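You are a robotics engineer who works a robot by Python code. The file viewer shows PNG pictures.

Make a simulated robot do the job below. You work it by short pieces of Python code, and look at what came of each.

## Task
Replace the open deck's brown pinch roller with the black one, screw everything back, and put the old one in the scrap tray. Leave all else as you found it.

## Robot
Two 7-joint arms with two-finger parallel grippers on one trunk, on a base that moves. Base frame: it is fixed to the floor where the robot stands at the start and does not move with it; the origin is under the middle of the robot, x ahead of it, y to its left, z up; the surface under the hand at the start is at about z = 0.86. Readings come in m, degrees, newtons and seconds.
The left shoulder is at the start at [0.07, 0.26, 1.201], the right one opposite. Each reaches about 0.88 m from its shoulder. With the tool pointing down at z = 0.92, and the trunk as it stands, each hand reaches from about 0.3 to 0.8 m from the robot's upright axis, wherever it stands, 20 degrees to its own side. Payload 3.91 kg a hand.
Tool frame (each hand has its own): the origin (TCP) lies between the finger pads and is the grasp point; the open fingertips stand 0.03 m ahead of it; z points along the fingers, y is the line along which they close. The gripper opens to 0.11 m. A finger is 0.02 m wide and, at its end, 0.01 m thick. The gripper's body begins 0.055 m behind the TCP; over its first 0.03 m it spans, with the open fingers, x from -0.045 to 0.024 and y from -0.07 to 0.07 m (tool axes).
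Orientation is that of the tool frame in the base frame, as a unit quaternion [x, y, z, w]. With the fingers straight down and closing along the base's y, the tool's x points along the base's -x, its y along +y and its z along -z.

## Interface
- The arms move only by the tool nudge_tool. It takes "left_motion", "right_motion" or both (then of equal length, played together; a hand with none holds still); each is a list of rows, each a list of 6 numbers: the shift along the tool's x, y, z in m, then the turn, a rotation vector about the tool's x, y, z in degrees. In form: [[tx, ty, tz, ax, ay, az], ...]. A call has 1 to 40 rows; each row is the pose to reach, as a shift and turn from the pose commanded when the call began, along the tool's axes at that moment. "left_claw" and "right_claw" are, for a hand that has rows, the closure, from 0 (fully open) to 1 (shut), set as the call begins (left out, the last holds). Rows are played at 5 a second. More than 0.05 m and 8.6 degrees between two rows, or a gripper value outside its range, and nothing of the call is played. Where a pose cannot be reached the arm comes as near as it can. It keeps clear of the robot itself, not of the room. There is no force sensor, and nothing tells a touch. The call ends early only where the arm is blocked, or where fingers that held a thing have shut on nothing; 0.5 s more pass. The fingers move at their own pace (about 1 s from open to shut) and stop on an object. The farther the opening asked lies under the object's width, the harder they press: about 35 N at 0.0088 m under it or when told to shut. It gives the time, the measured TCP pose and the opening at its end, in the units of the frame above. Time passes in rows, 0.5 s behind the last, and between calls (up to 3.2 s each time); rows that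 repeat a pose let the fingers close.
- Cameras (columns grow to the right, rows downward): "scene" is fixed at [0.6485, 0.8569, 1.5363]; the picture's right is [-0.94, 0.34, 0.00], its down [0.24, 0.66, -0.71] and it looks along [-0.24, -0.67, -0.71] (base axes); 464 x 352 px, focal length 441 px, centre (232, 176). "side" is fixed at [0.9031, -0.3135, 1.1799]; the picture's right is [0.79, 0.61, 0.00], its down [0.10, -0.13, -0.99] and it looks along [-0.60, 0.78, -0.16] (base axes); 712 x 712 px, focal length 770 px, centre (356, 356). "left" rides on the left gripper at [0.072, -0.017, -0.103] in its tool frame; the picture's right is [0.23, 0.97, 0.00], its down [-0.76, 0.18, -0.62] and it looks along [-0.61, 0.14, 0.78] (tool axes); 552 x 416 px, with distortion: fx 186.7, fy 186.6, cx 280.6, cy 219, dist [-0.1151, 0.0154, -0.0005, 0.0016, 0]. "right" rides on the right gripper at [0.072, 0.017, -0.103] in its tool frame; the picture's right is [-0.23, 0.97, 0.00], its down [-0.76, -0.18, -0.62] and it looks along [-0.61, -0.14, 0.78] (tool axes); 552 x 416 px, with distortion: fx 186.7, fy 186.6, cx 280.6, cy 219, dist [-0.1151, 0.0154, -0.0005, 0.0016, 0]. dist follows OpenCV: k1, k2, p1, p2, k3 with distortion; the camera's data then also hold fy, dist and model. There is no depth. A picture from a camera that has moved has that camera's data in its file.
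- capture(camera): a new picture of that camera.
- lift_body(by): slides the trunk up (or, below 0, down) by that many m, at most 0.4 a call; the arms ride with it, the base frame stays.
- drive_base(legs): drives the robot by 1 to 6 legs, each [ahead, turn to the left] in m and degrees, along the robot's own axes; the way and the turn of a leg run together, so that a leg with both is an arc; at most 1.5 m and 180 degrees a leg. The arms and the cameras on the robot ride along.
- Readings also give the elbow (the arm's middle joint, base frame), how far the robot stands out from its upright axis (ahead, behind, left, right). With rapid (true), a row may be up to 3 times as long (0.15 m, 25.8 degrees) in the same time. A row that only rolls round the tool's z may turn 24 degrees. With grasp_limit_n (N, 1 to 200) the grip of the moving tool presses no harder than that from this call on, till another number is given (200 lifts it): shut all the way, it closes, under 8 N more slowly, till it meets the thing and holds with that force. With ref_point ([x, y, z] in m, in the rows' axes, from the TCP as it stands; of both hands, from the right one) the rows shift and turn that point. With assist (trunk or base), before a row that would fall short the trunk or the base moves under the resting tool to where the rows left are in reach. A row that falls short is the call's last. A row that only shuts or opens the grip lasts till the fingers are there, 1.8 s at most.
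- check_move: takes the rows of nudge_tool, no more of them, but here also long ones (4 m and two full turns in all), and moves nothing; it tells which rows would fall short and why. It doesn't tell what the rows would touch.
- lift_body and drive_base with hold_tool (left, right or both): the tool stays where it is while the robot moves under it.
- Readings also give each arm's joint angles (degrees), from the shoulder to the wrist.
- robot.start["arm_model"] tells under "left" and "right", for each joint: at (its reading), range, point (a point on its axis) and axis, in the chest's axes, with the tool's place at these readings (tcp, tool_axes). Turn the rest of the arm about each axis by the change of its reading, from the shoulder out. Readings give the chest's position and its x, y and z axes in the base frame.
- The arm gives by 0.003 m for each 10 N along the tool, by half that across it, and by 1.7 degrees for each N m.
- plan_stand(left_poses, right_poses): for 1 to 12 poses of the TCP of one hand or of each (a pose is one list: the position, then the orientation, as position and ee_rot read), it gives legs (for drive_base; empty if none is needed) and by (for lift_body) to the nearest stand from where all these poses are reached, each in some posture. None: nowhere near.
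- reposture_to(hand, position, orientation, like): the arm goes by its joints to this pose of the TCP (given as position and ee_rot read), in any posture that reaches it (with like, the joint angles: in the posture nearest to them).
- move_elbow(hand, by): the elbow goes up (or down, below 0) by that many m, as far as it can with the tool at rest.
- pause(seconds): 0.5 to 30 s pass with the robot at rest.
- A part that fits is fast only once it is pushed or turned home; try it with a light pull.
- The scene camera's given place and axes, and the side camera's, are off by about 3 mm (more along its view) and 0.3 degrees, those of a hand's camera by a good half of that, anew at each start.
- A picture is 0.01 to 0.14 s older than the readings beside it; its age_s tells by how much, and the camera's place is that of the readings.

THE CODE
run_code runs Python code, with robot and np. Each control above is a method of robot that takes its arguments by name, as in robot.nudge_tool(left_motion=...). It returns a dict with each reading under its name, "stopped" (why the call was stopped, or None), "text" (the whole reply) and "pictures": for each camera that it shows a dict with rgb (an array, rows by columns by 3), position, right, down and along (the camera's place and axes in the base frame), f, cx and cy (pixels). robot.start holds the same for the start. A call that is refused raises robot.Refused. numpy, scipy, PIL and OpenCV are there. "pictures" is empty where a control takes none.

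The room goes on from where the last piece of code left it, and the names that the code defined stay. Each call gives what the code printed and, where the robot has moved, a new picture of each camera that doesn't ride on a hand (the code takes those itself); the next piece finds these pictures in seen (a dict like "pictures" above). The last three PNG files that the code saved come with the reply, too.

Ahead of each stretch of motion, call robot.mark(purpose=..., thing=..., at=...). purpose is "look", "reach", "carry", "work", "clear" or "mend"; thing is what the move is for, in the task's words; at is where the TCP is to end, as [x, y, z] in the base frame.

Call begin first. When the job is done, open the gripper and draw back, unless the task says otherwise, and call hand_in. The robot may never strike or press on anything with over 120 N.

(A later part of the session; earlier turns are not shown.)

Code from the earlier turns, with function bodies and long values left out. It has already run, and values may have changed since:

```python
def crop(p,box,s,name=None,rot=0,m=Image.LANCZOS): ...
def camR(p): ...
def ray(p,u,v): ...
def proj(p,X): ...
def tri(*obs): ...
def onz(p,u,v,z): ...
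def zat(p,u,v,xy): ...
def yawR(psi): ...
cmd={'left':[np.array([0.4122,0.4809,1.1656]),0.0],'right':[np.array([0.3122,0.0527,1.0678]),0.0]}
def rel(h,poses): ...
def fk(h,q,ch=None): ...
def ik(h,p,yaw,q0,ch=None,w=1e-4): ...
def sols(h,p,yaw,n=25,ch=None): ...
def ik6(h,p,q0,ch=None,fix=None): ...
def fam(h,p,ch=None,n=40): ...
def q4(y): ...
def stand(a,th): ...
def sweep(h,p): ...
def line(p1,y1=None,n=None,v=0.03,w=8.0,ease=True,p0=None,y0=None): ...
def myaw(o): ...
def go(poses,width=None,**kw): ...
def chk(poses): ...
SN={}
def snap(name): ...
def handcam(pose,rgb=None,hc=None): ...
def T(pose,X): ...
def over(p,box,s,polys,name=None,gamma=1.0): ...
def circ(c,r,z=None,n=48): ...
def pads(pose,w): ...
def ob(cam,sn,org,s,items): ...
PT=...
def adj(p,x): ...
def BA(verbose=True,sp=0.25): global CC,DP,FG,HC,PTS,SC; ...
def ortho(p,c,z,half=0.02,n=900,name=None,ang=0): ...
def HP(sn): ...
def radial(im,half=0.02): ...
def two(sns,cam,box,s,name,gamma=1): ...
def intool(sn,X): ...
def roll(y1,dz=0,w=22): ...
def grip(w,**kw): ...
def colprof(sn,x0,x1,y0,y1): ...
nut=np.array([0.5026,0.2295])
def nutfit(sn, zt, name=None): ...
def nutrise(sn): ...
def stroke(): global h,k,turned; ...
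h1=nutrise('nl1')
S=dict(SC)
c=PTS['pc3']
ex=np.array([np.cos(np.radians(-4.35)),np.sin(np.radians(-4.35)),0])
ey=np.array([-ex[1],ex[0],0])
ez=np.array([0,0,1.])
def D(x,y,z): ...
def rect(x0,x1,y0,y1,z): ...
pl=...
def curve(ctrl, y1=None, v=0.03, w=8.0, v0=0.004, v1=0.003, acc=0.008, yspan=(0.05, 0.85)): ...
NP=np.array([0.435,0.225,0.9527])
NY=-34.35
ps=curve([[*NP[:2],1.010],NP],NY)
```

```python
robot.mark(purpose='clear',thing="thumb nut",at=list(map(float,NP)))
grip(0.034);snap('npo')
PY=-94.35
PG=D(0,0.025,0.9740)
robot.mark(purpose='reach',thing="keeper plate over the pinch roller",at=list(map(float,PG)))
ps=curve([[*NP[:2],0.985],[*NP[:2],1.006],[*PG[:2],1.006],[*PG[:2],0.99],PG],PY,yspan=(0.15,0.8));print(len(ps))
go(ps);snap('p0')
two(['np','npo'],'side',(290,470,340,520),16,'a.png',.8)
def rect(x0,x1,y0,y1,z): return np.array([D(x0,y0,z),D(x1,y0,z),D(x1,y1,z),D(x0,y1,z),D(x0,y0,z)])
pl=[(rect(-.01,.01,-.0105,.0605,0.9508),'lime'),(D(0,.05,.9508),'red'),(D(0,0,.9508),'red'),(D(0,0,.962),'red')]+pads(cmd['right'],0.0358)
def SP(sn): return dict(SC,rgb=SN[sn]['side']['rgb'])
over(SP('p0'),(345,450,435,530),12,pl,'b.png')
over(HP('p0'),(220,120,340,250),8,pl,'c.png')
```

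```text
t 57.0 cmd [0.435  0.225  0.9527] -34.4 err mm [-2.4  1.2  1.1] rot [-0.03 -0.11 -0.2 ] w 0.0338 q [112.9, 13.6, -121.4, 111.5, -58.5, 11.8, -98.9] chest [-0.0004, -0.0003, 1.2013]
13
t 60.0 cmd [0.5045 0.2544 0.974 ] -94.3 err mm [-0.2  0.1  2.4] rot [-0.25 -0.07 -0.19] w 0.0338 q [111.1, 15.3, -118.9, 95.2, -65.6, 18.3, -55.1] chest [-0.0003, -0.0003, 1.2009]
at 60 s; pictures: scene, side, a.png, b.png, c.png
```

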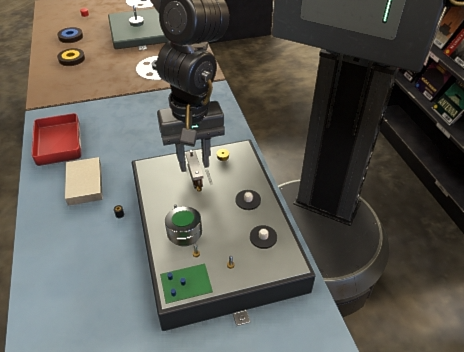

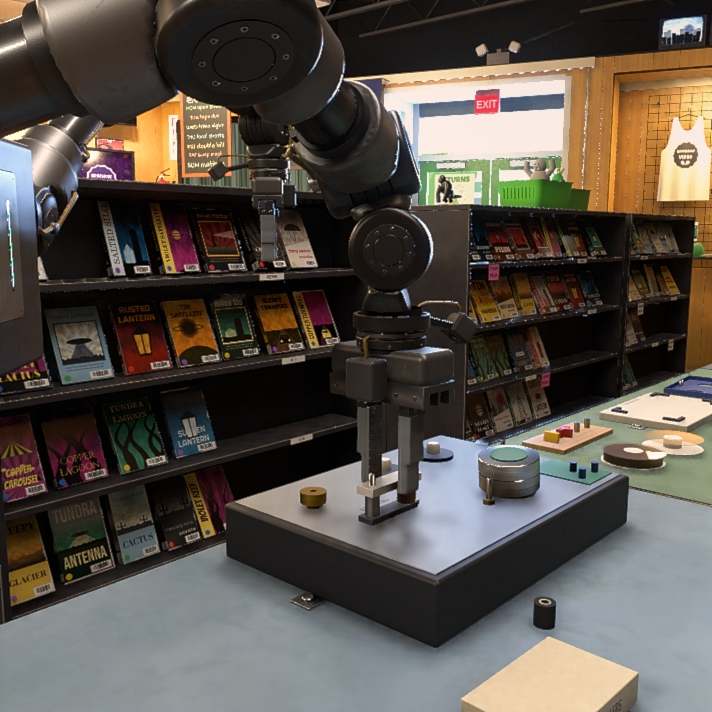

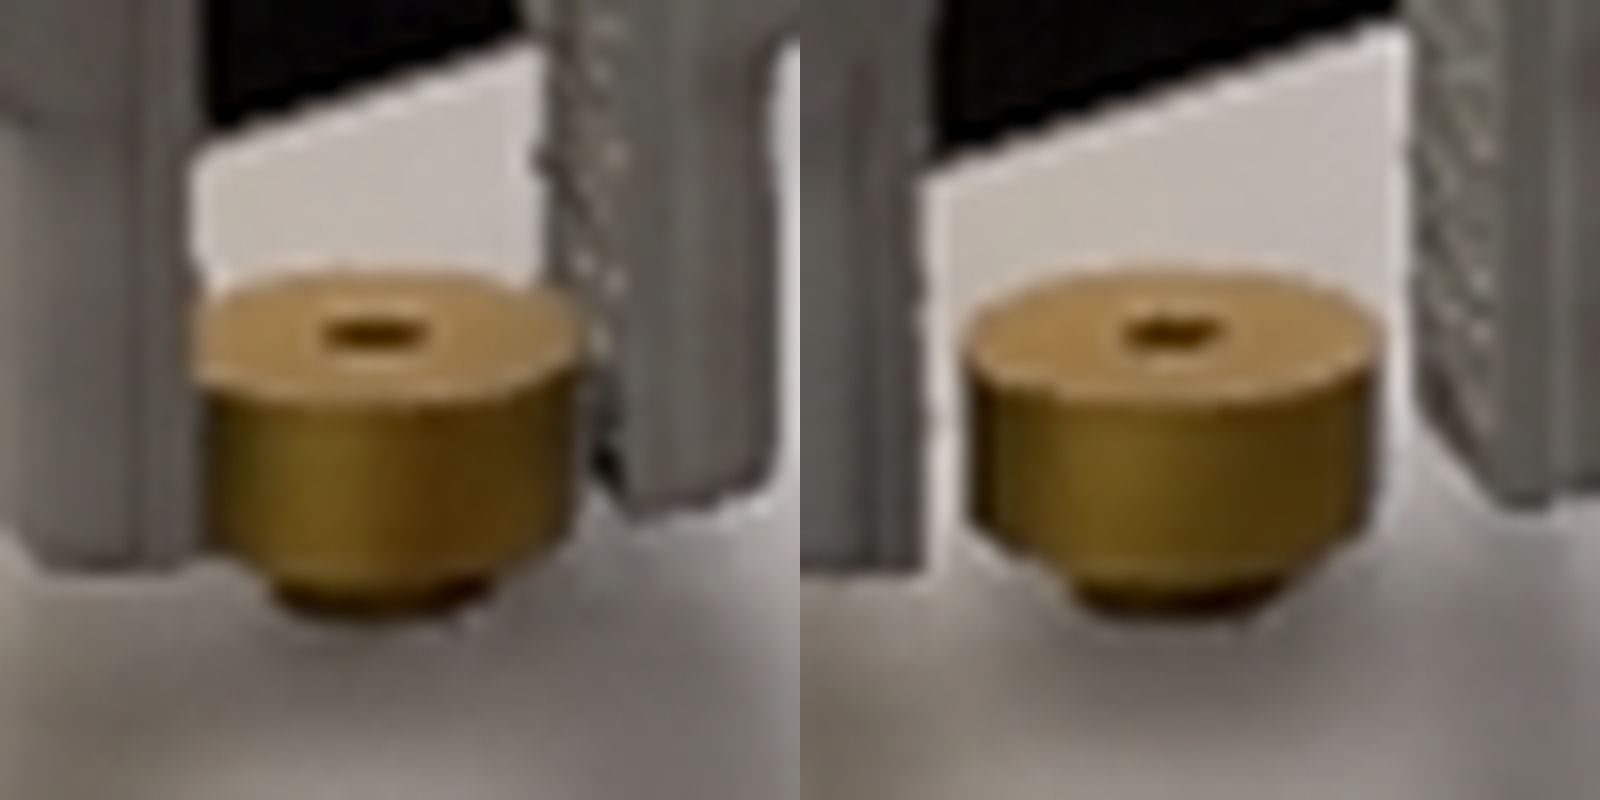

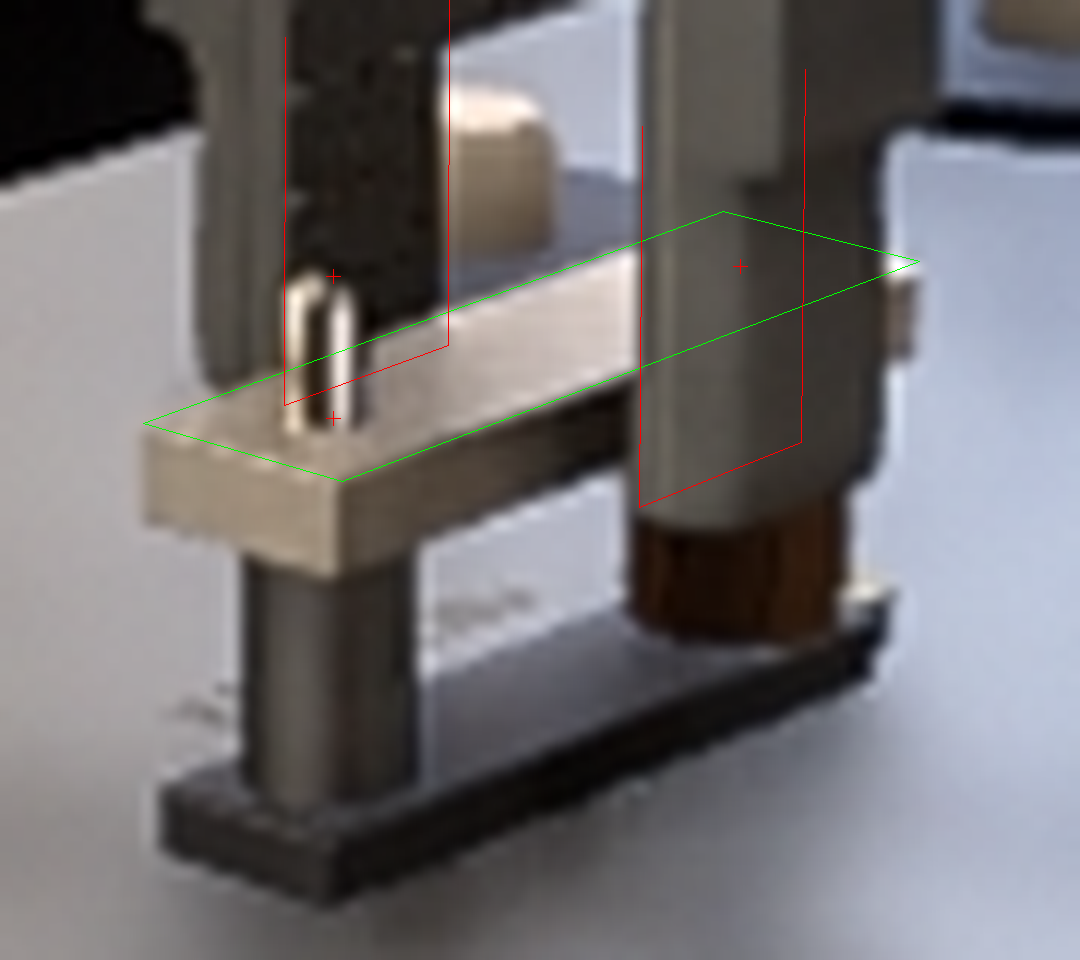

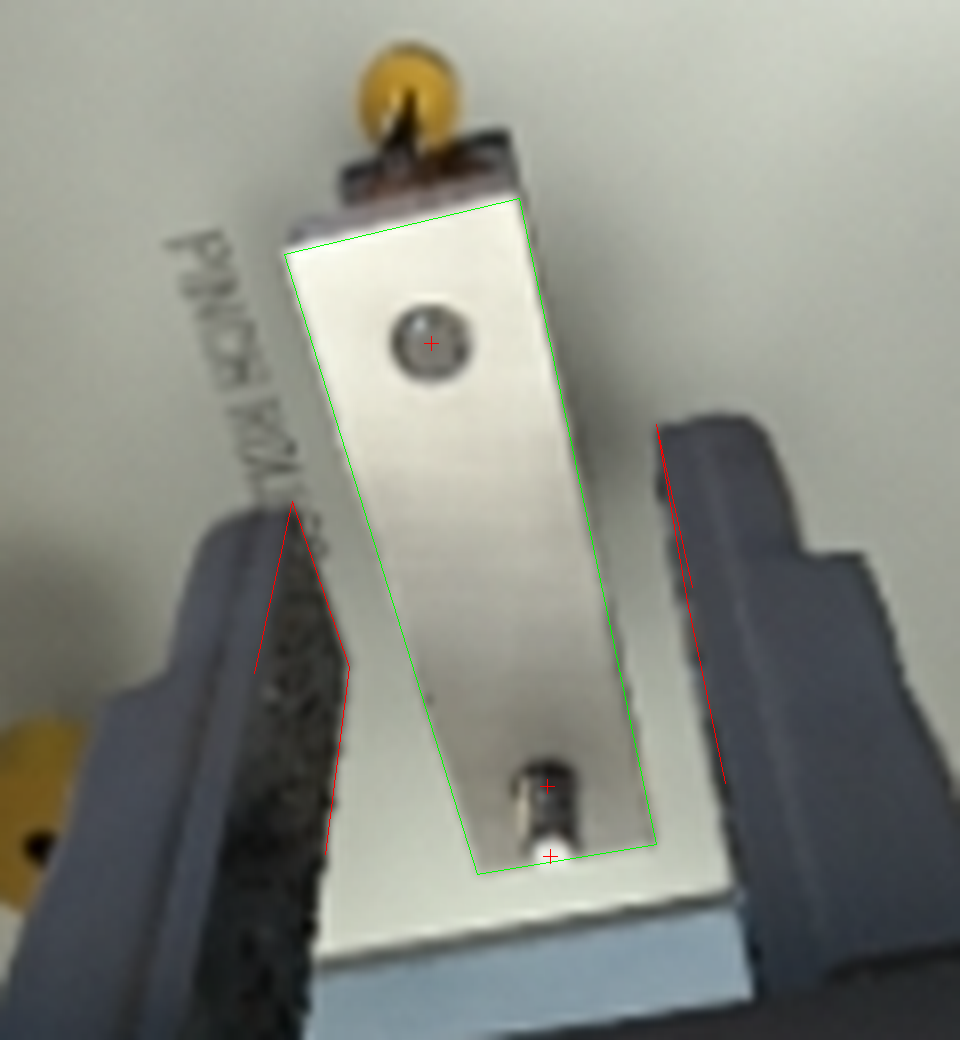

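```python
grip(0.0);snap('p1')
robot.mark(purpose='carry',thing="keeper plate off its two pins",at=[*map(float,PG[:2]),0.999])
go(line([*PG[:2],0.999],n=8));snap('p2')
two(['p1','p2'],'right',(230,120,330,250),8,'a.png',.8)
two(['p1','p2'],'side',(345,430,435,530),9,'b.png',.8)
```

```text
t 60.7 cmd [0.5045 0.2544 0.974 ] -94.3 err mm [-0.9 -0.2  1.4] rot [ 0.16 -0.17 -0.11] w 0.0186 q [111.2, 15.6, -118.7, 95.9, -65.4, 17.7, -54.8] chest [-0.0004, -0.0003, 1.2009]
t 62.7 cmd [0.5045 0.2544 0.999 ] -94.3 err mm [-0.7 -1.   0.8] rot [ 0.16 -0.17 -0.11] w 0.0186 q [113.6, 15.9, -117.7, 95.8, -67.0, 20.2, -55.2] chest [-0.0004, -0.0003, 1.2009]
at 63 s; pictures: scene, side, a.png, b.png
```

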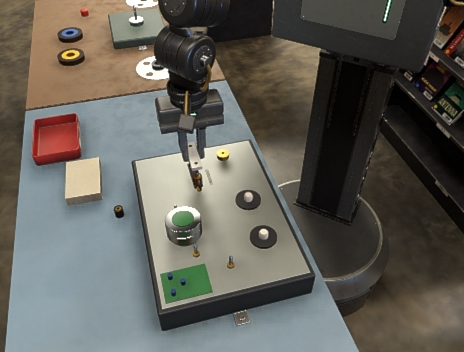

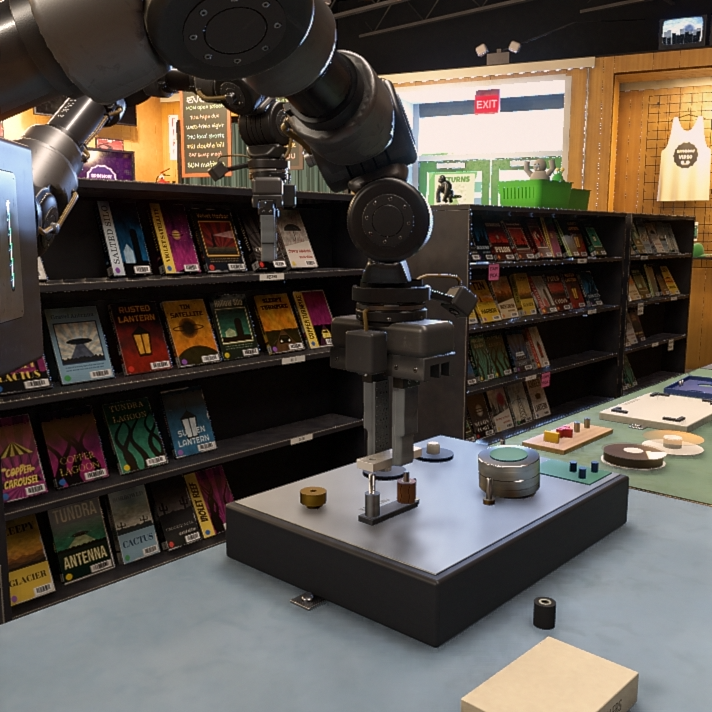

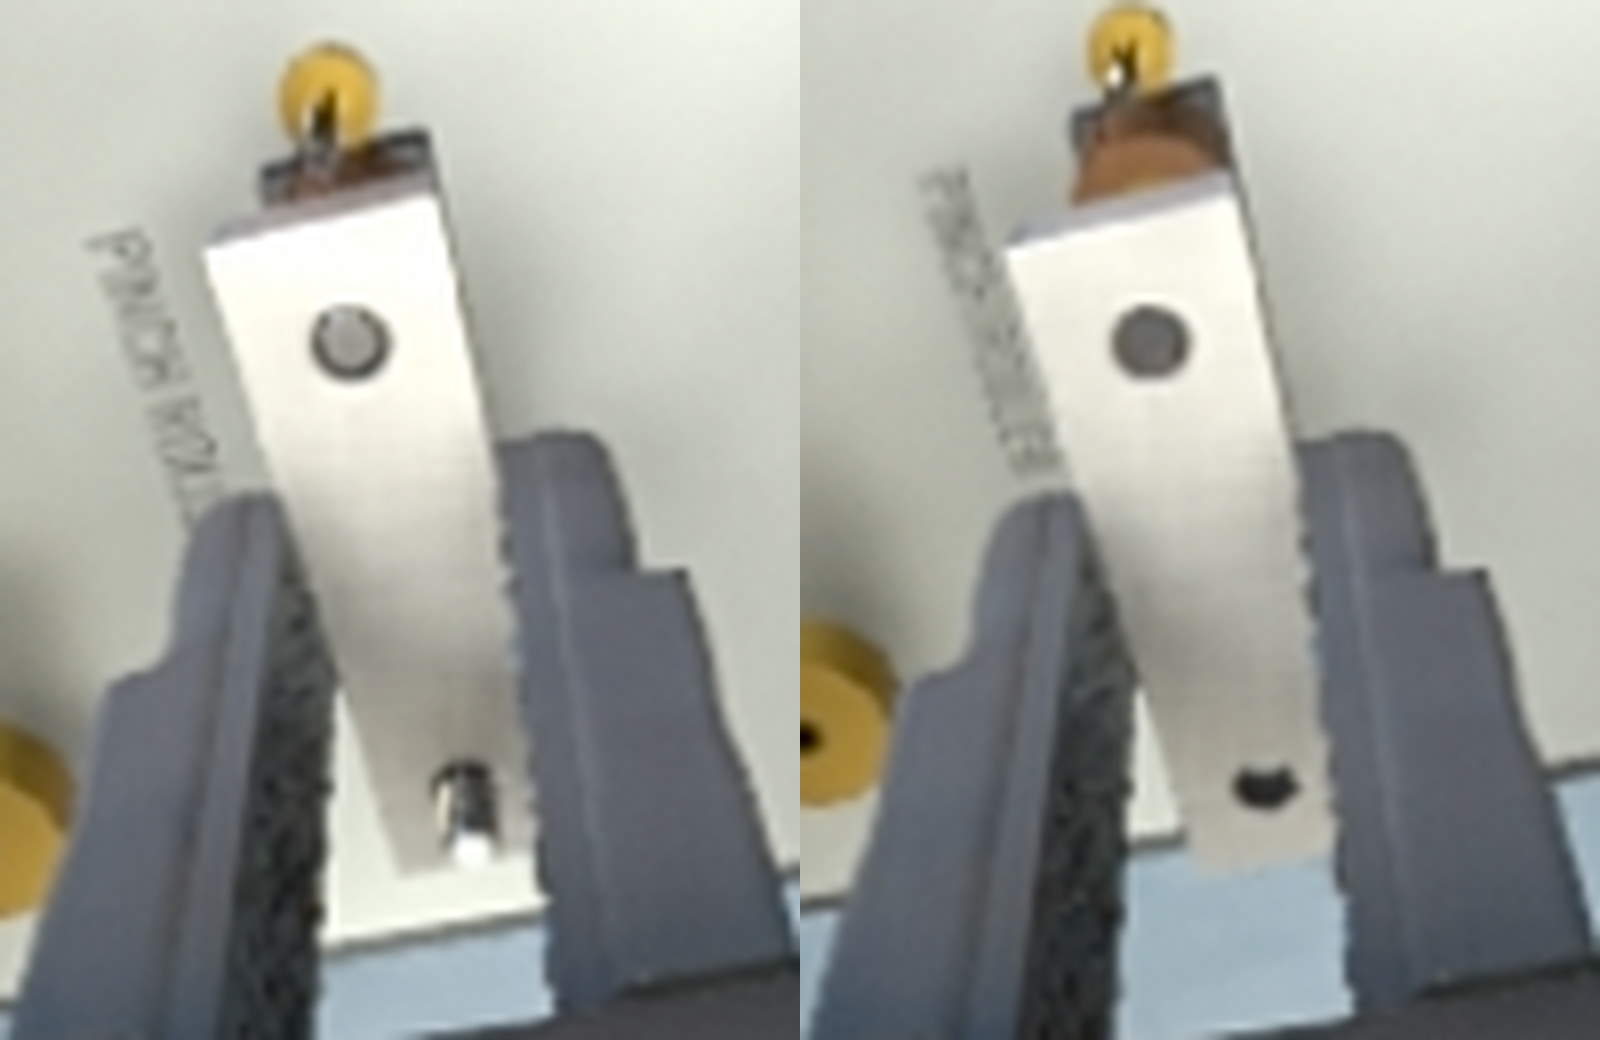

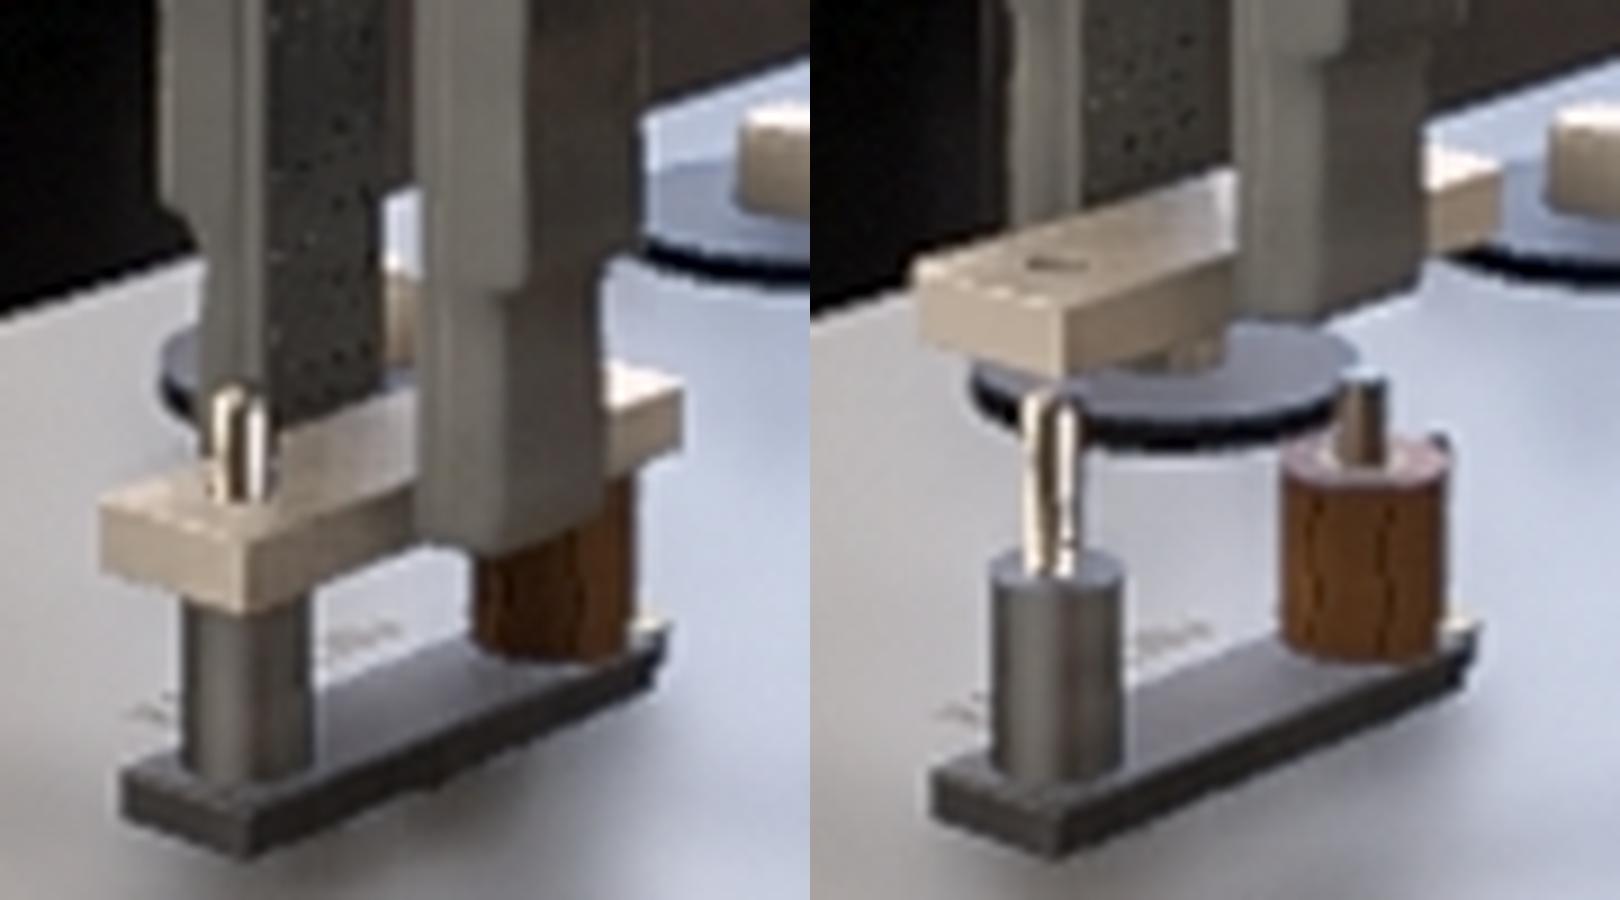

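```python
PP=D(0.062,0.022,0.9474)
robot.mark(purpose='carry',thing="keeper plate to a free patch of the deck",at=list(map(float,PP)))
ps=curve([[*PP[:2],1.004],PP],v1=0.002,acc=0.006);print(len(ps))
go(ps);snap('pp')
two(['p2','pp'],'right',(230,120,330,250),8,'a.png',.8)
pl=[(rect(.052,.072,-.0135,.0575,0.9165),'lime')]
over(SP('pp'),(400,470,500,550),12,pl,'b.png')
```

```text
9
t 64.9 cmd [0.5661 0.2467 0.9474] -94.3 err mm [0.4 0.3 1.8] rot [ 0.16 -0.17 -0.11] w 0.0186 q [108.5, 17.5, -124.1, 86.2, -62.7, 19.1, -65.7] chest [-0.0005, -0.0002, 1.2023]
at 65 s; pictures: scene, side, a.png, b.png
```

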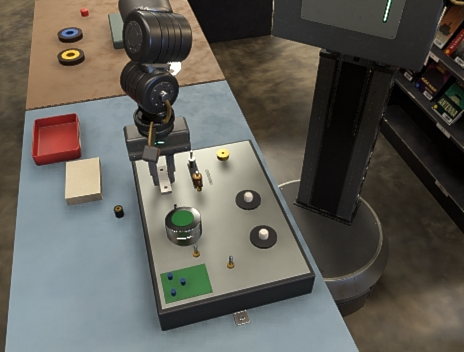

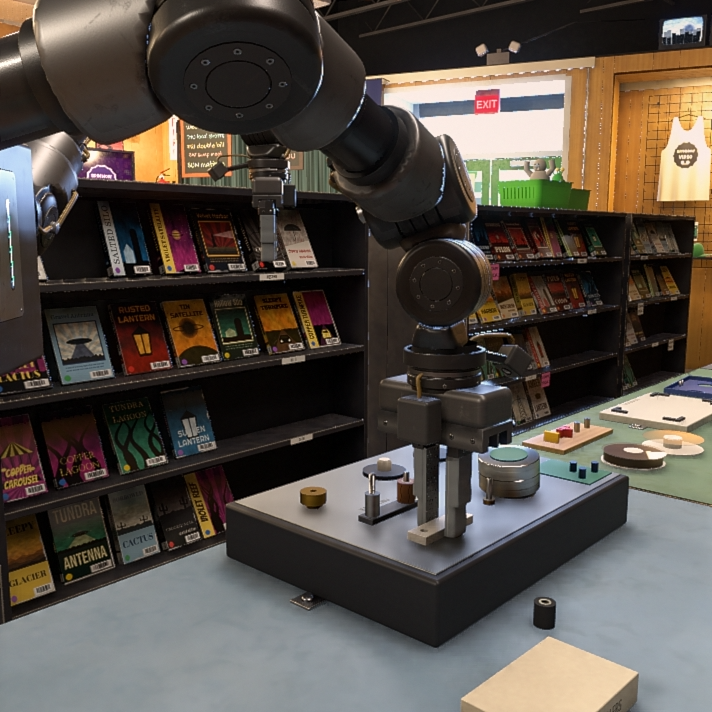

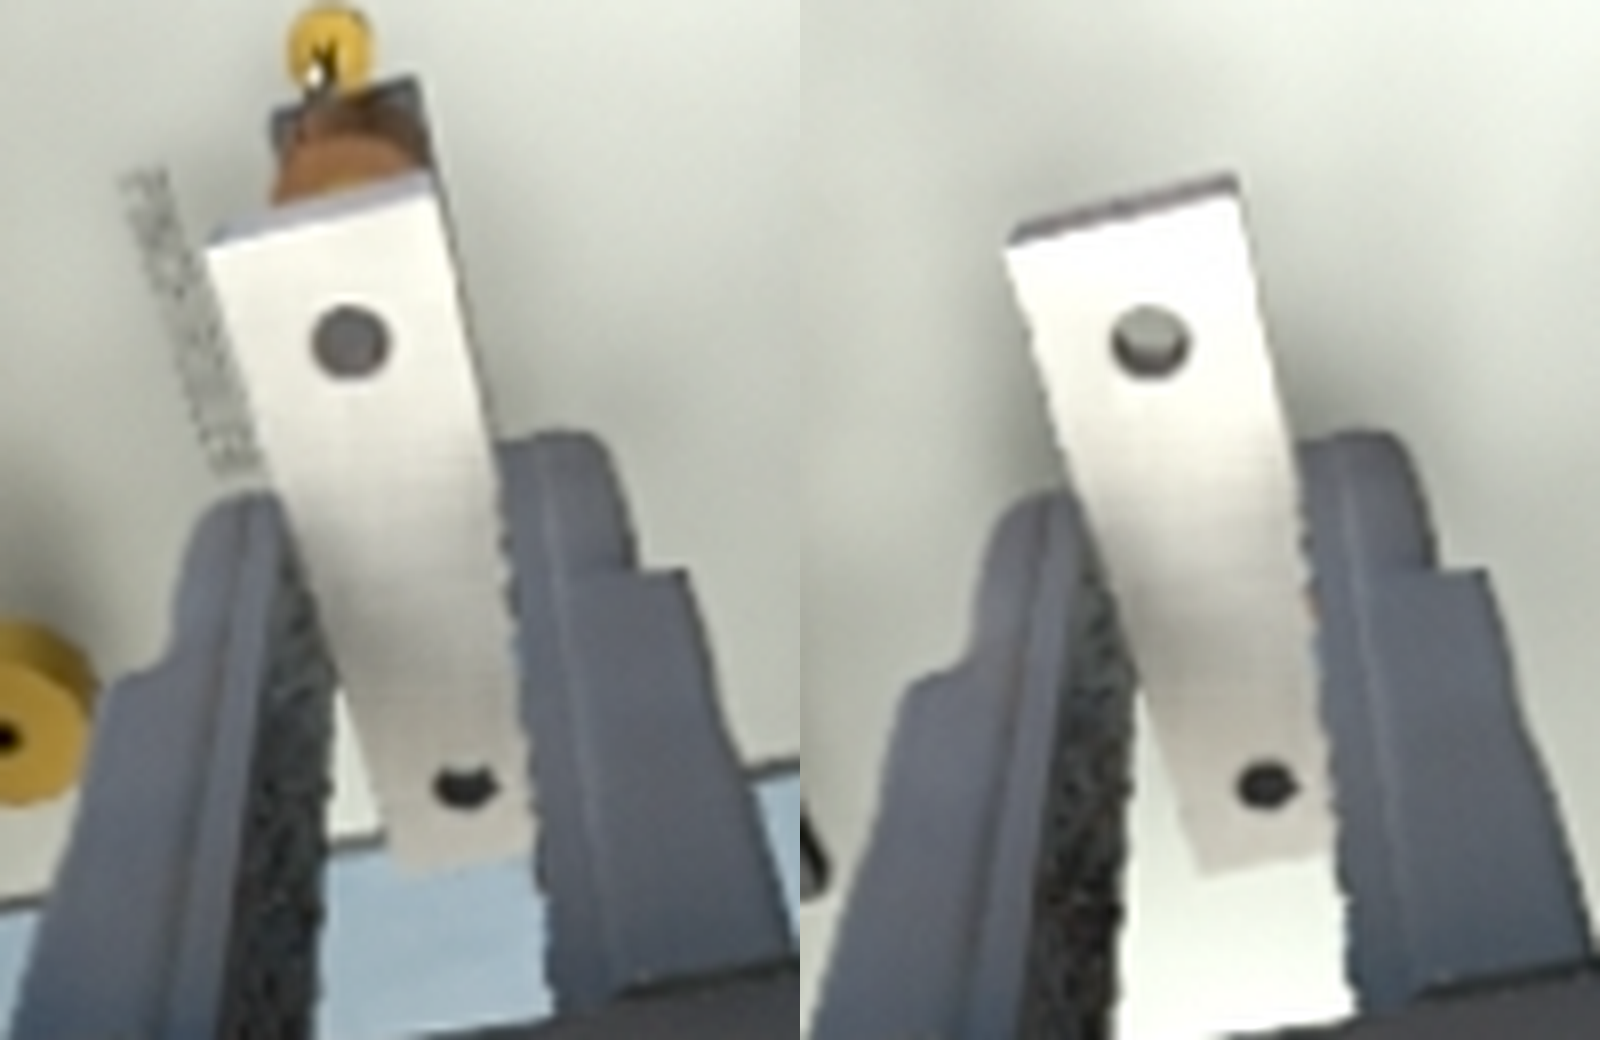

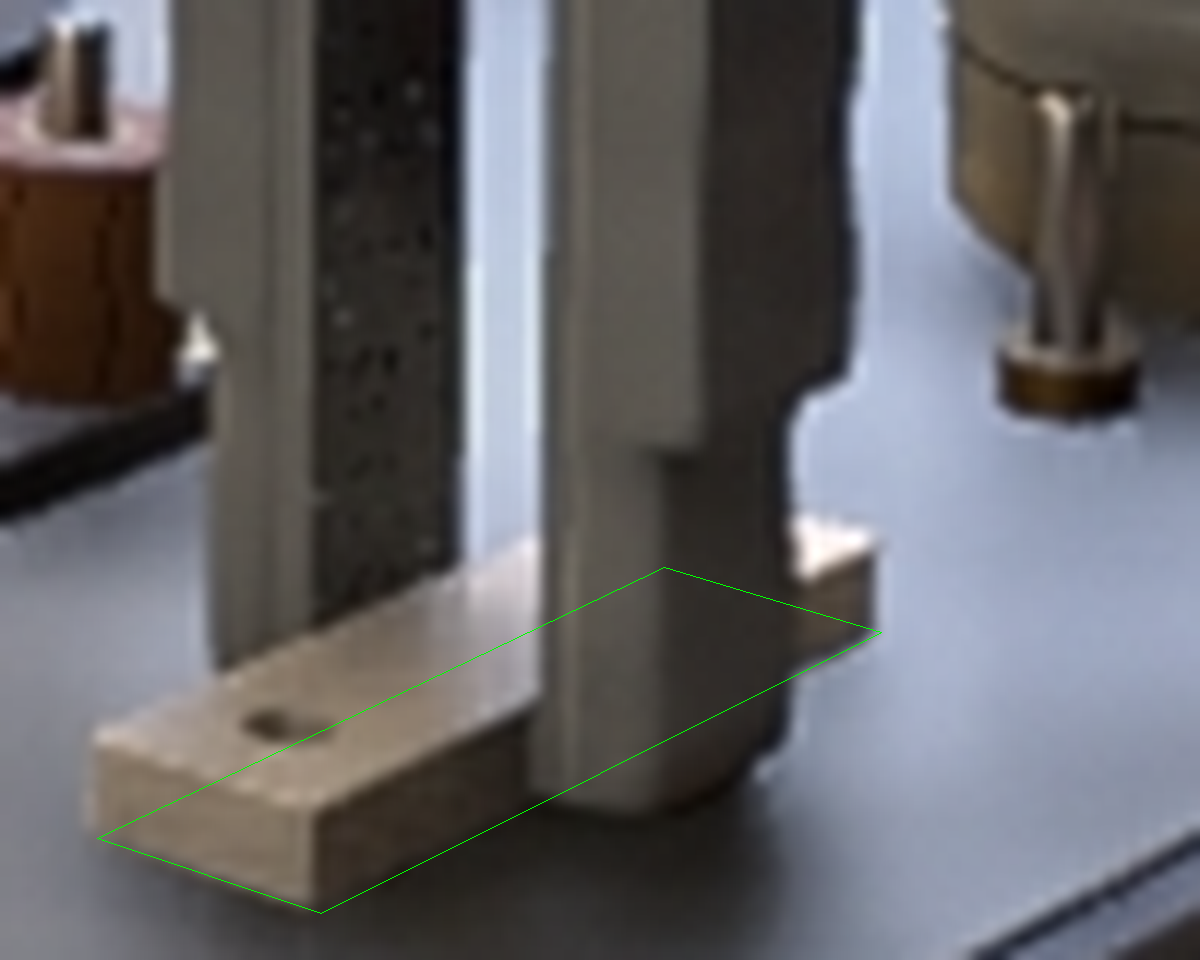

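```python
robot.mark(purpose='clear',thing="keeper plate",at=list(map(float,PP)))
grip(0.031);snap('ppo')
RG=D(0,0.05,0.959)
robot.mark(purpose='reach',thing="brown pinch roller",at=list(map(float,RG)))
ps=curve([[*PP[:2],0.975],[*PP[:2],0.996],[*RG[:2],0.996],[*RG[:2],0.98],RG],v1=0.0015,acc=0.007);print(len(ps))
go(ps);snap('r0')
two(['pp','ppo'],'right',(230,120,330,250),8,'a.png',.8)
pl=[(circ(D(0,.05,.9420),.009),'lime'),(circ(D(0,.05,.9225),.009),'lime'),(D(0,.05,.9508),'red'),(D(0,0,.962),'red')]+pads(cmd['right'],0.0328)
over(SP('r0'),(365,450,445,520),14,pl,'b.png')
over(HP('r0'),(235,155,325,245),12,pl,'c.png')
```

```text
t 65.4 cmd [0.5661 0.2467 0.9474] -94.3 err mm [-0.9  0.2  0.8] rot [ 0.16 -0.17 -0.11] w 0.0307 q [108.4, 17.5, -124.1, 86.3, -62.6, 19.0, -65.6] chest [-0.0001, -0.0, 1.2022]
11
t 68.1 cmd [0.5064 0.2794 0.959 ] -94.3 err mm [-1.5  0.7 -0.1] rot [ 0.16 -0.17 -0.11] w 0.0307 q [108.5, 12.0, -119.2, 89.1, -65.0, 18.2, -57.2] chest [-0.0002, -0.0, 1.2022]
at 68 s; pictures: scene, side, a.png, b.png, c.png
```

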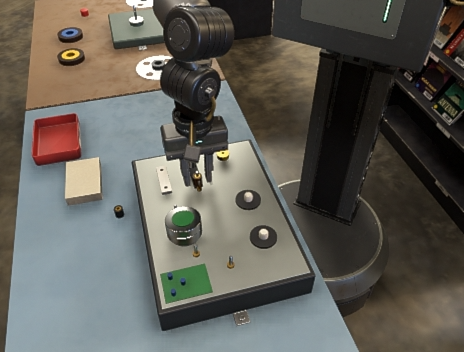

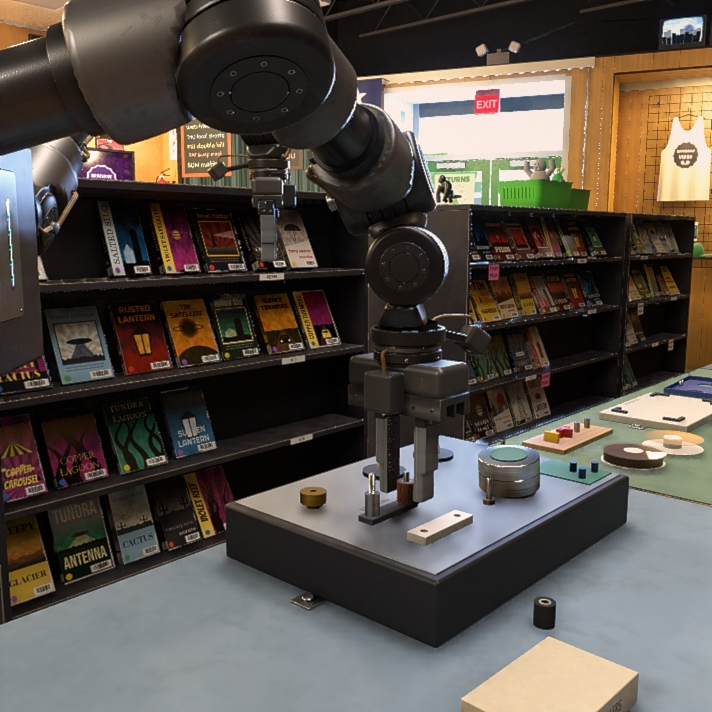

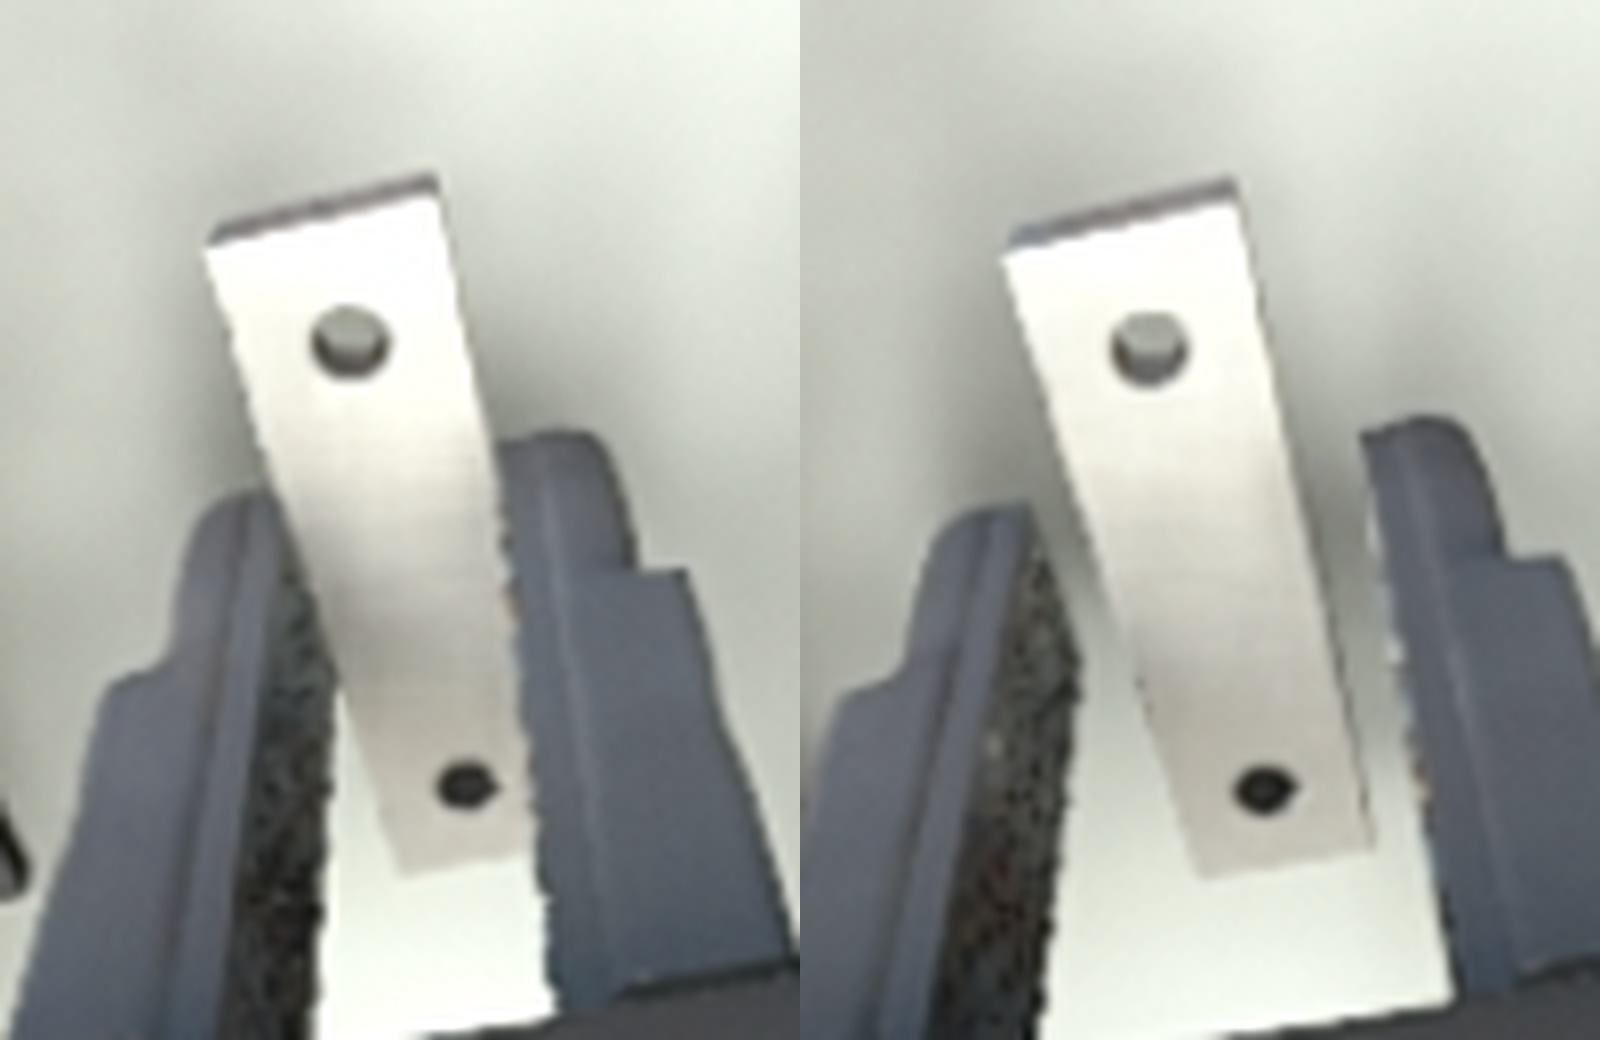

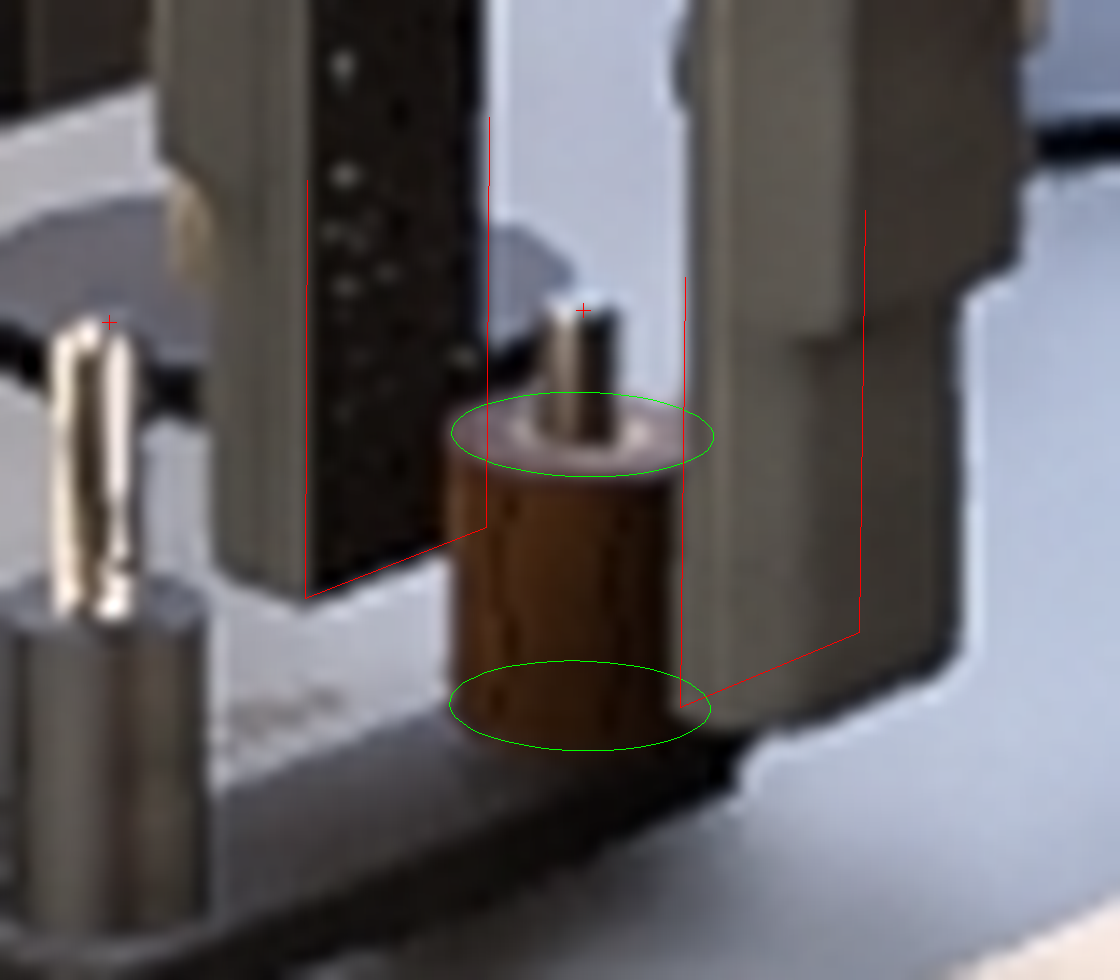

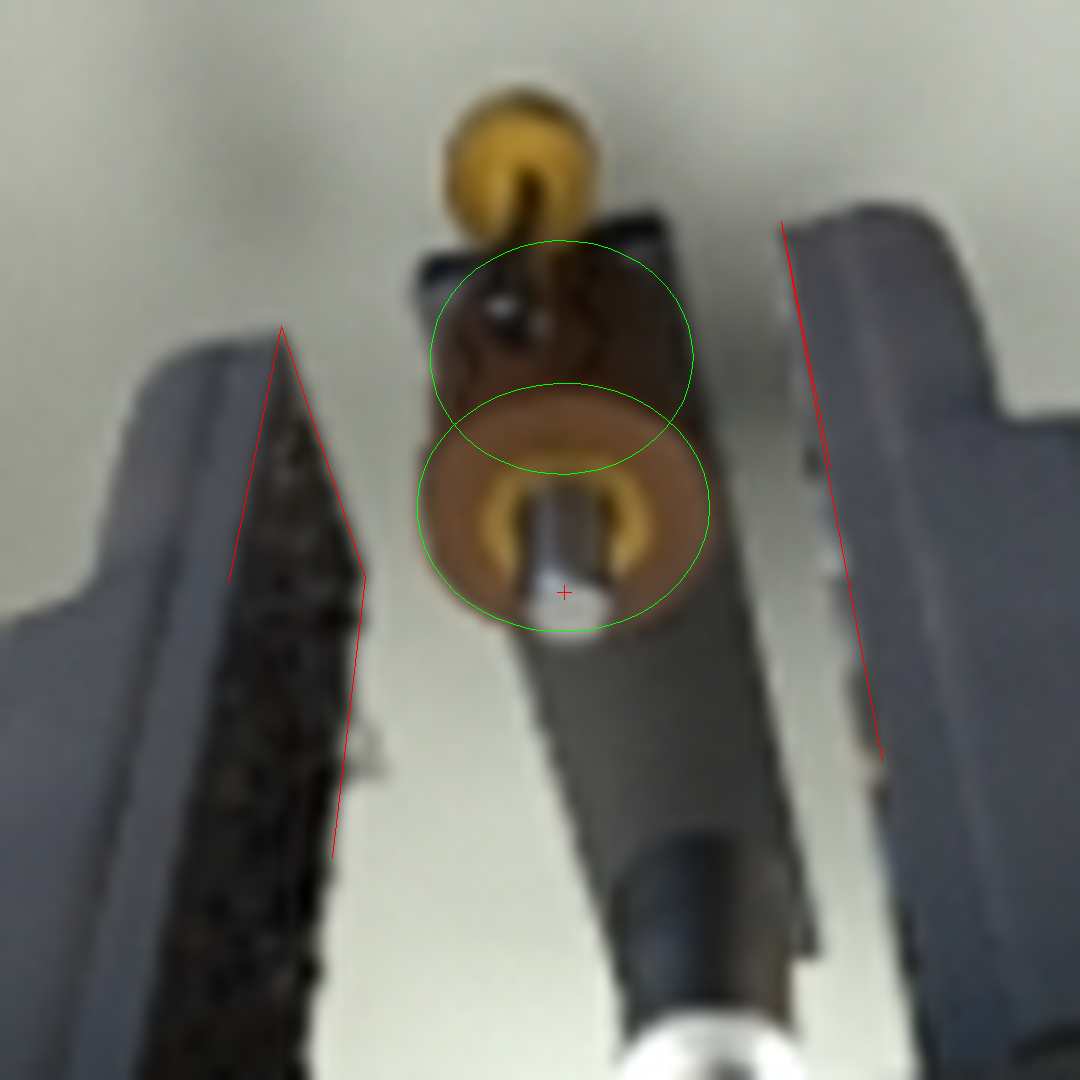

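```python
grip(0.0);snap('r1')
robot.mark(purpose='carry',thing="brown pinch roller off its pin",at=[*map(float,RG[:2]),0.992])
go(line([*RG[:2],0.992],n=8));snap('r2')
two(['r1','r2'],'right',(250,150,315,225),12,'a.png',.7)
two(['r1','r2'],'side',(380,435,435,515),13,'b.png',.7)
tr=[onz(CC,20+u/4,100+v/4,0.888) for u,v in [(56,78),(228,54),(243,195),(50,228)]];print(tr,np.mean(tr,0))
print('tray bottom',onz(CC,20+68/4,100+262/4,0.8585),onz(CC,20+243/4,100+226/4,0.8585),'floor',onz(CC,20+78/4,100+110/4,0.861),onz(CC,20+222/4,100+89/4,0.861))
TP=np.array([*np.mean(tr,0)[:2],0.905])
chk([([0.6,0.2,1.01],PY),([*TP[:2],1.0],PY),(TP,PY),([*TP[:2],0.97],PY),([0.6637,0.2503,0.96],PY),([0.6637,0.2503,0.895],PY)])
```

```text
t 68.9 cmd [0.5064 0.2794 0.959 ] -94.3 err mm [-1.6  0.6 -0.3] rot [ 0.16 -0.17 -0.11] w 0.0159 q [108.5, 12.0, -119.2, 89.2, -65.0, 18.1, -57.2] chest [-0.0002, -0.0, 1.2022]
t 70.9 cmd [0.5064 0.2794 0.992 ] -94.3 err mm [-0.3 -0.3 -0.4] rot [ 0.16 -0.17 -0.11] w 0.0159 q [112.5, 12.0, -119.1, 89.9, -65.8, 21.8, -56.9] chest [-0.0, 0.0006, 1.2007]
[array([ 0.8043, -0.0897,  0.888 ]), array([ 0.7053, -0.0785,  0.888 ]), array([0.7116, 0.0562, 0.888 ]), array([0.8133, 0.0476, 0.888 ])] [ 0.7586 -0.0161  0.888 ]
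tray bottom [0.8126 0.0435 0.8585] [0.7176 0.0468 0.8585] floor [ 0.7997 -0.0915  0.861 ] [ 0.7151 -0.0824  0.861 ]
every row is in reach
at 71 s; pictures: scene, side, a.png, b.png
```

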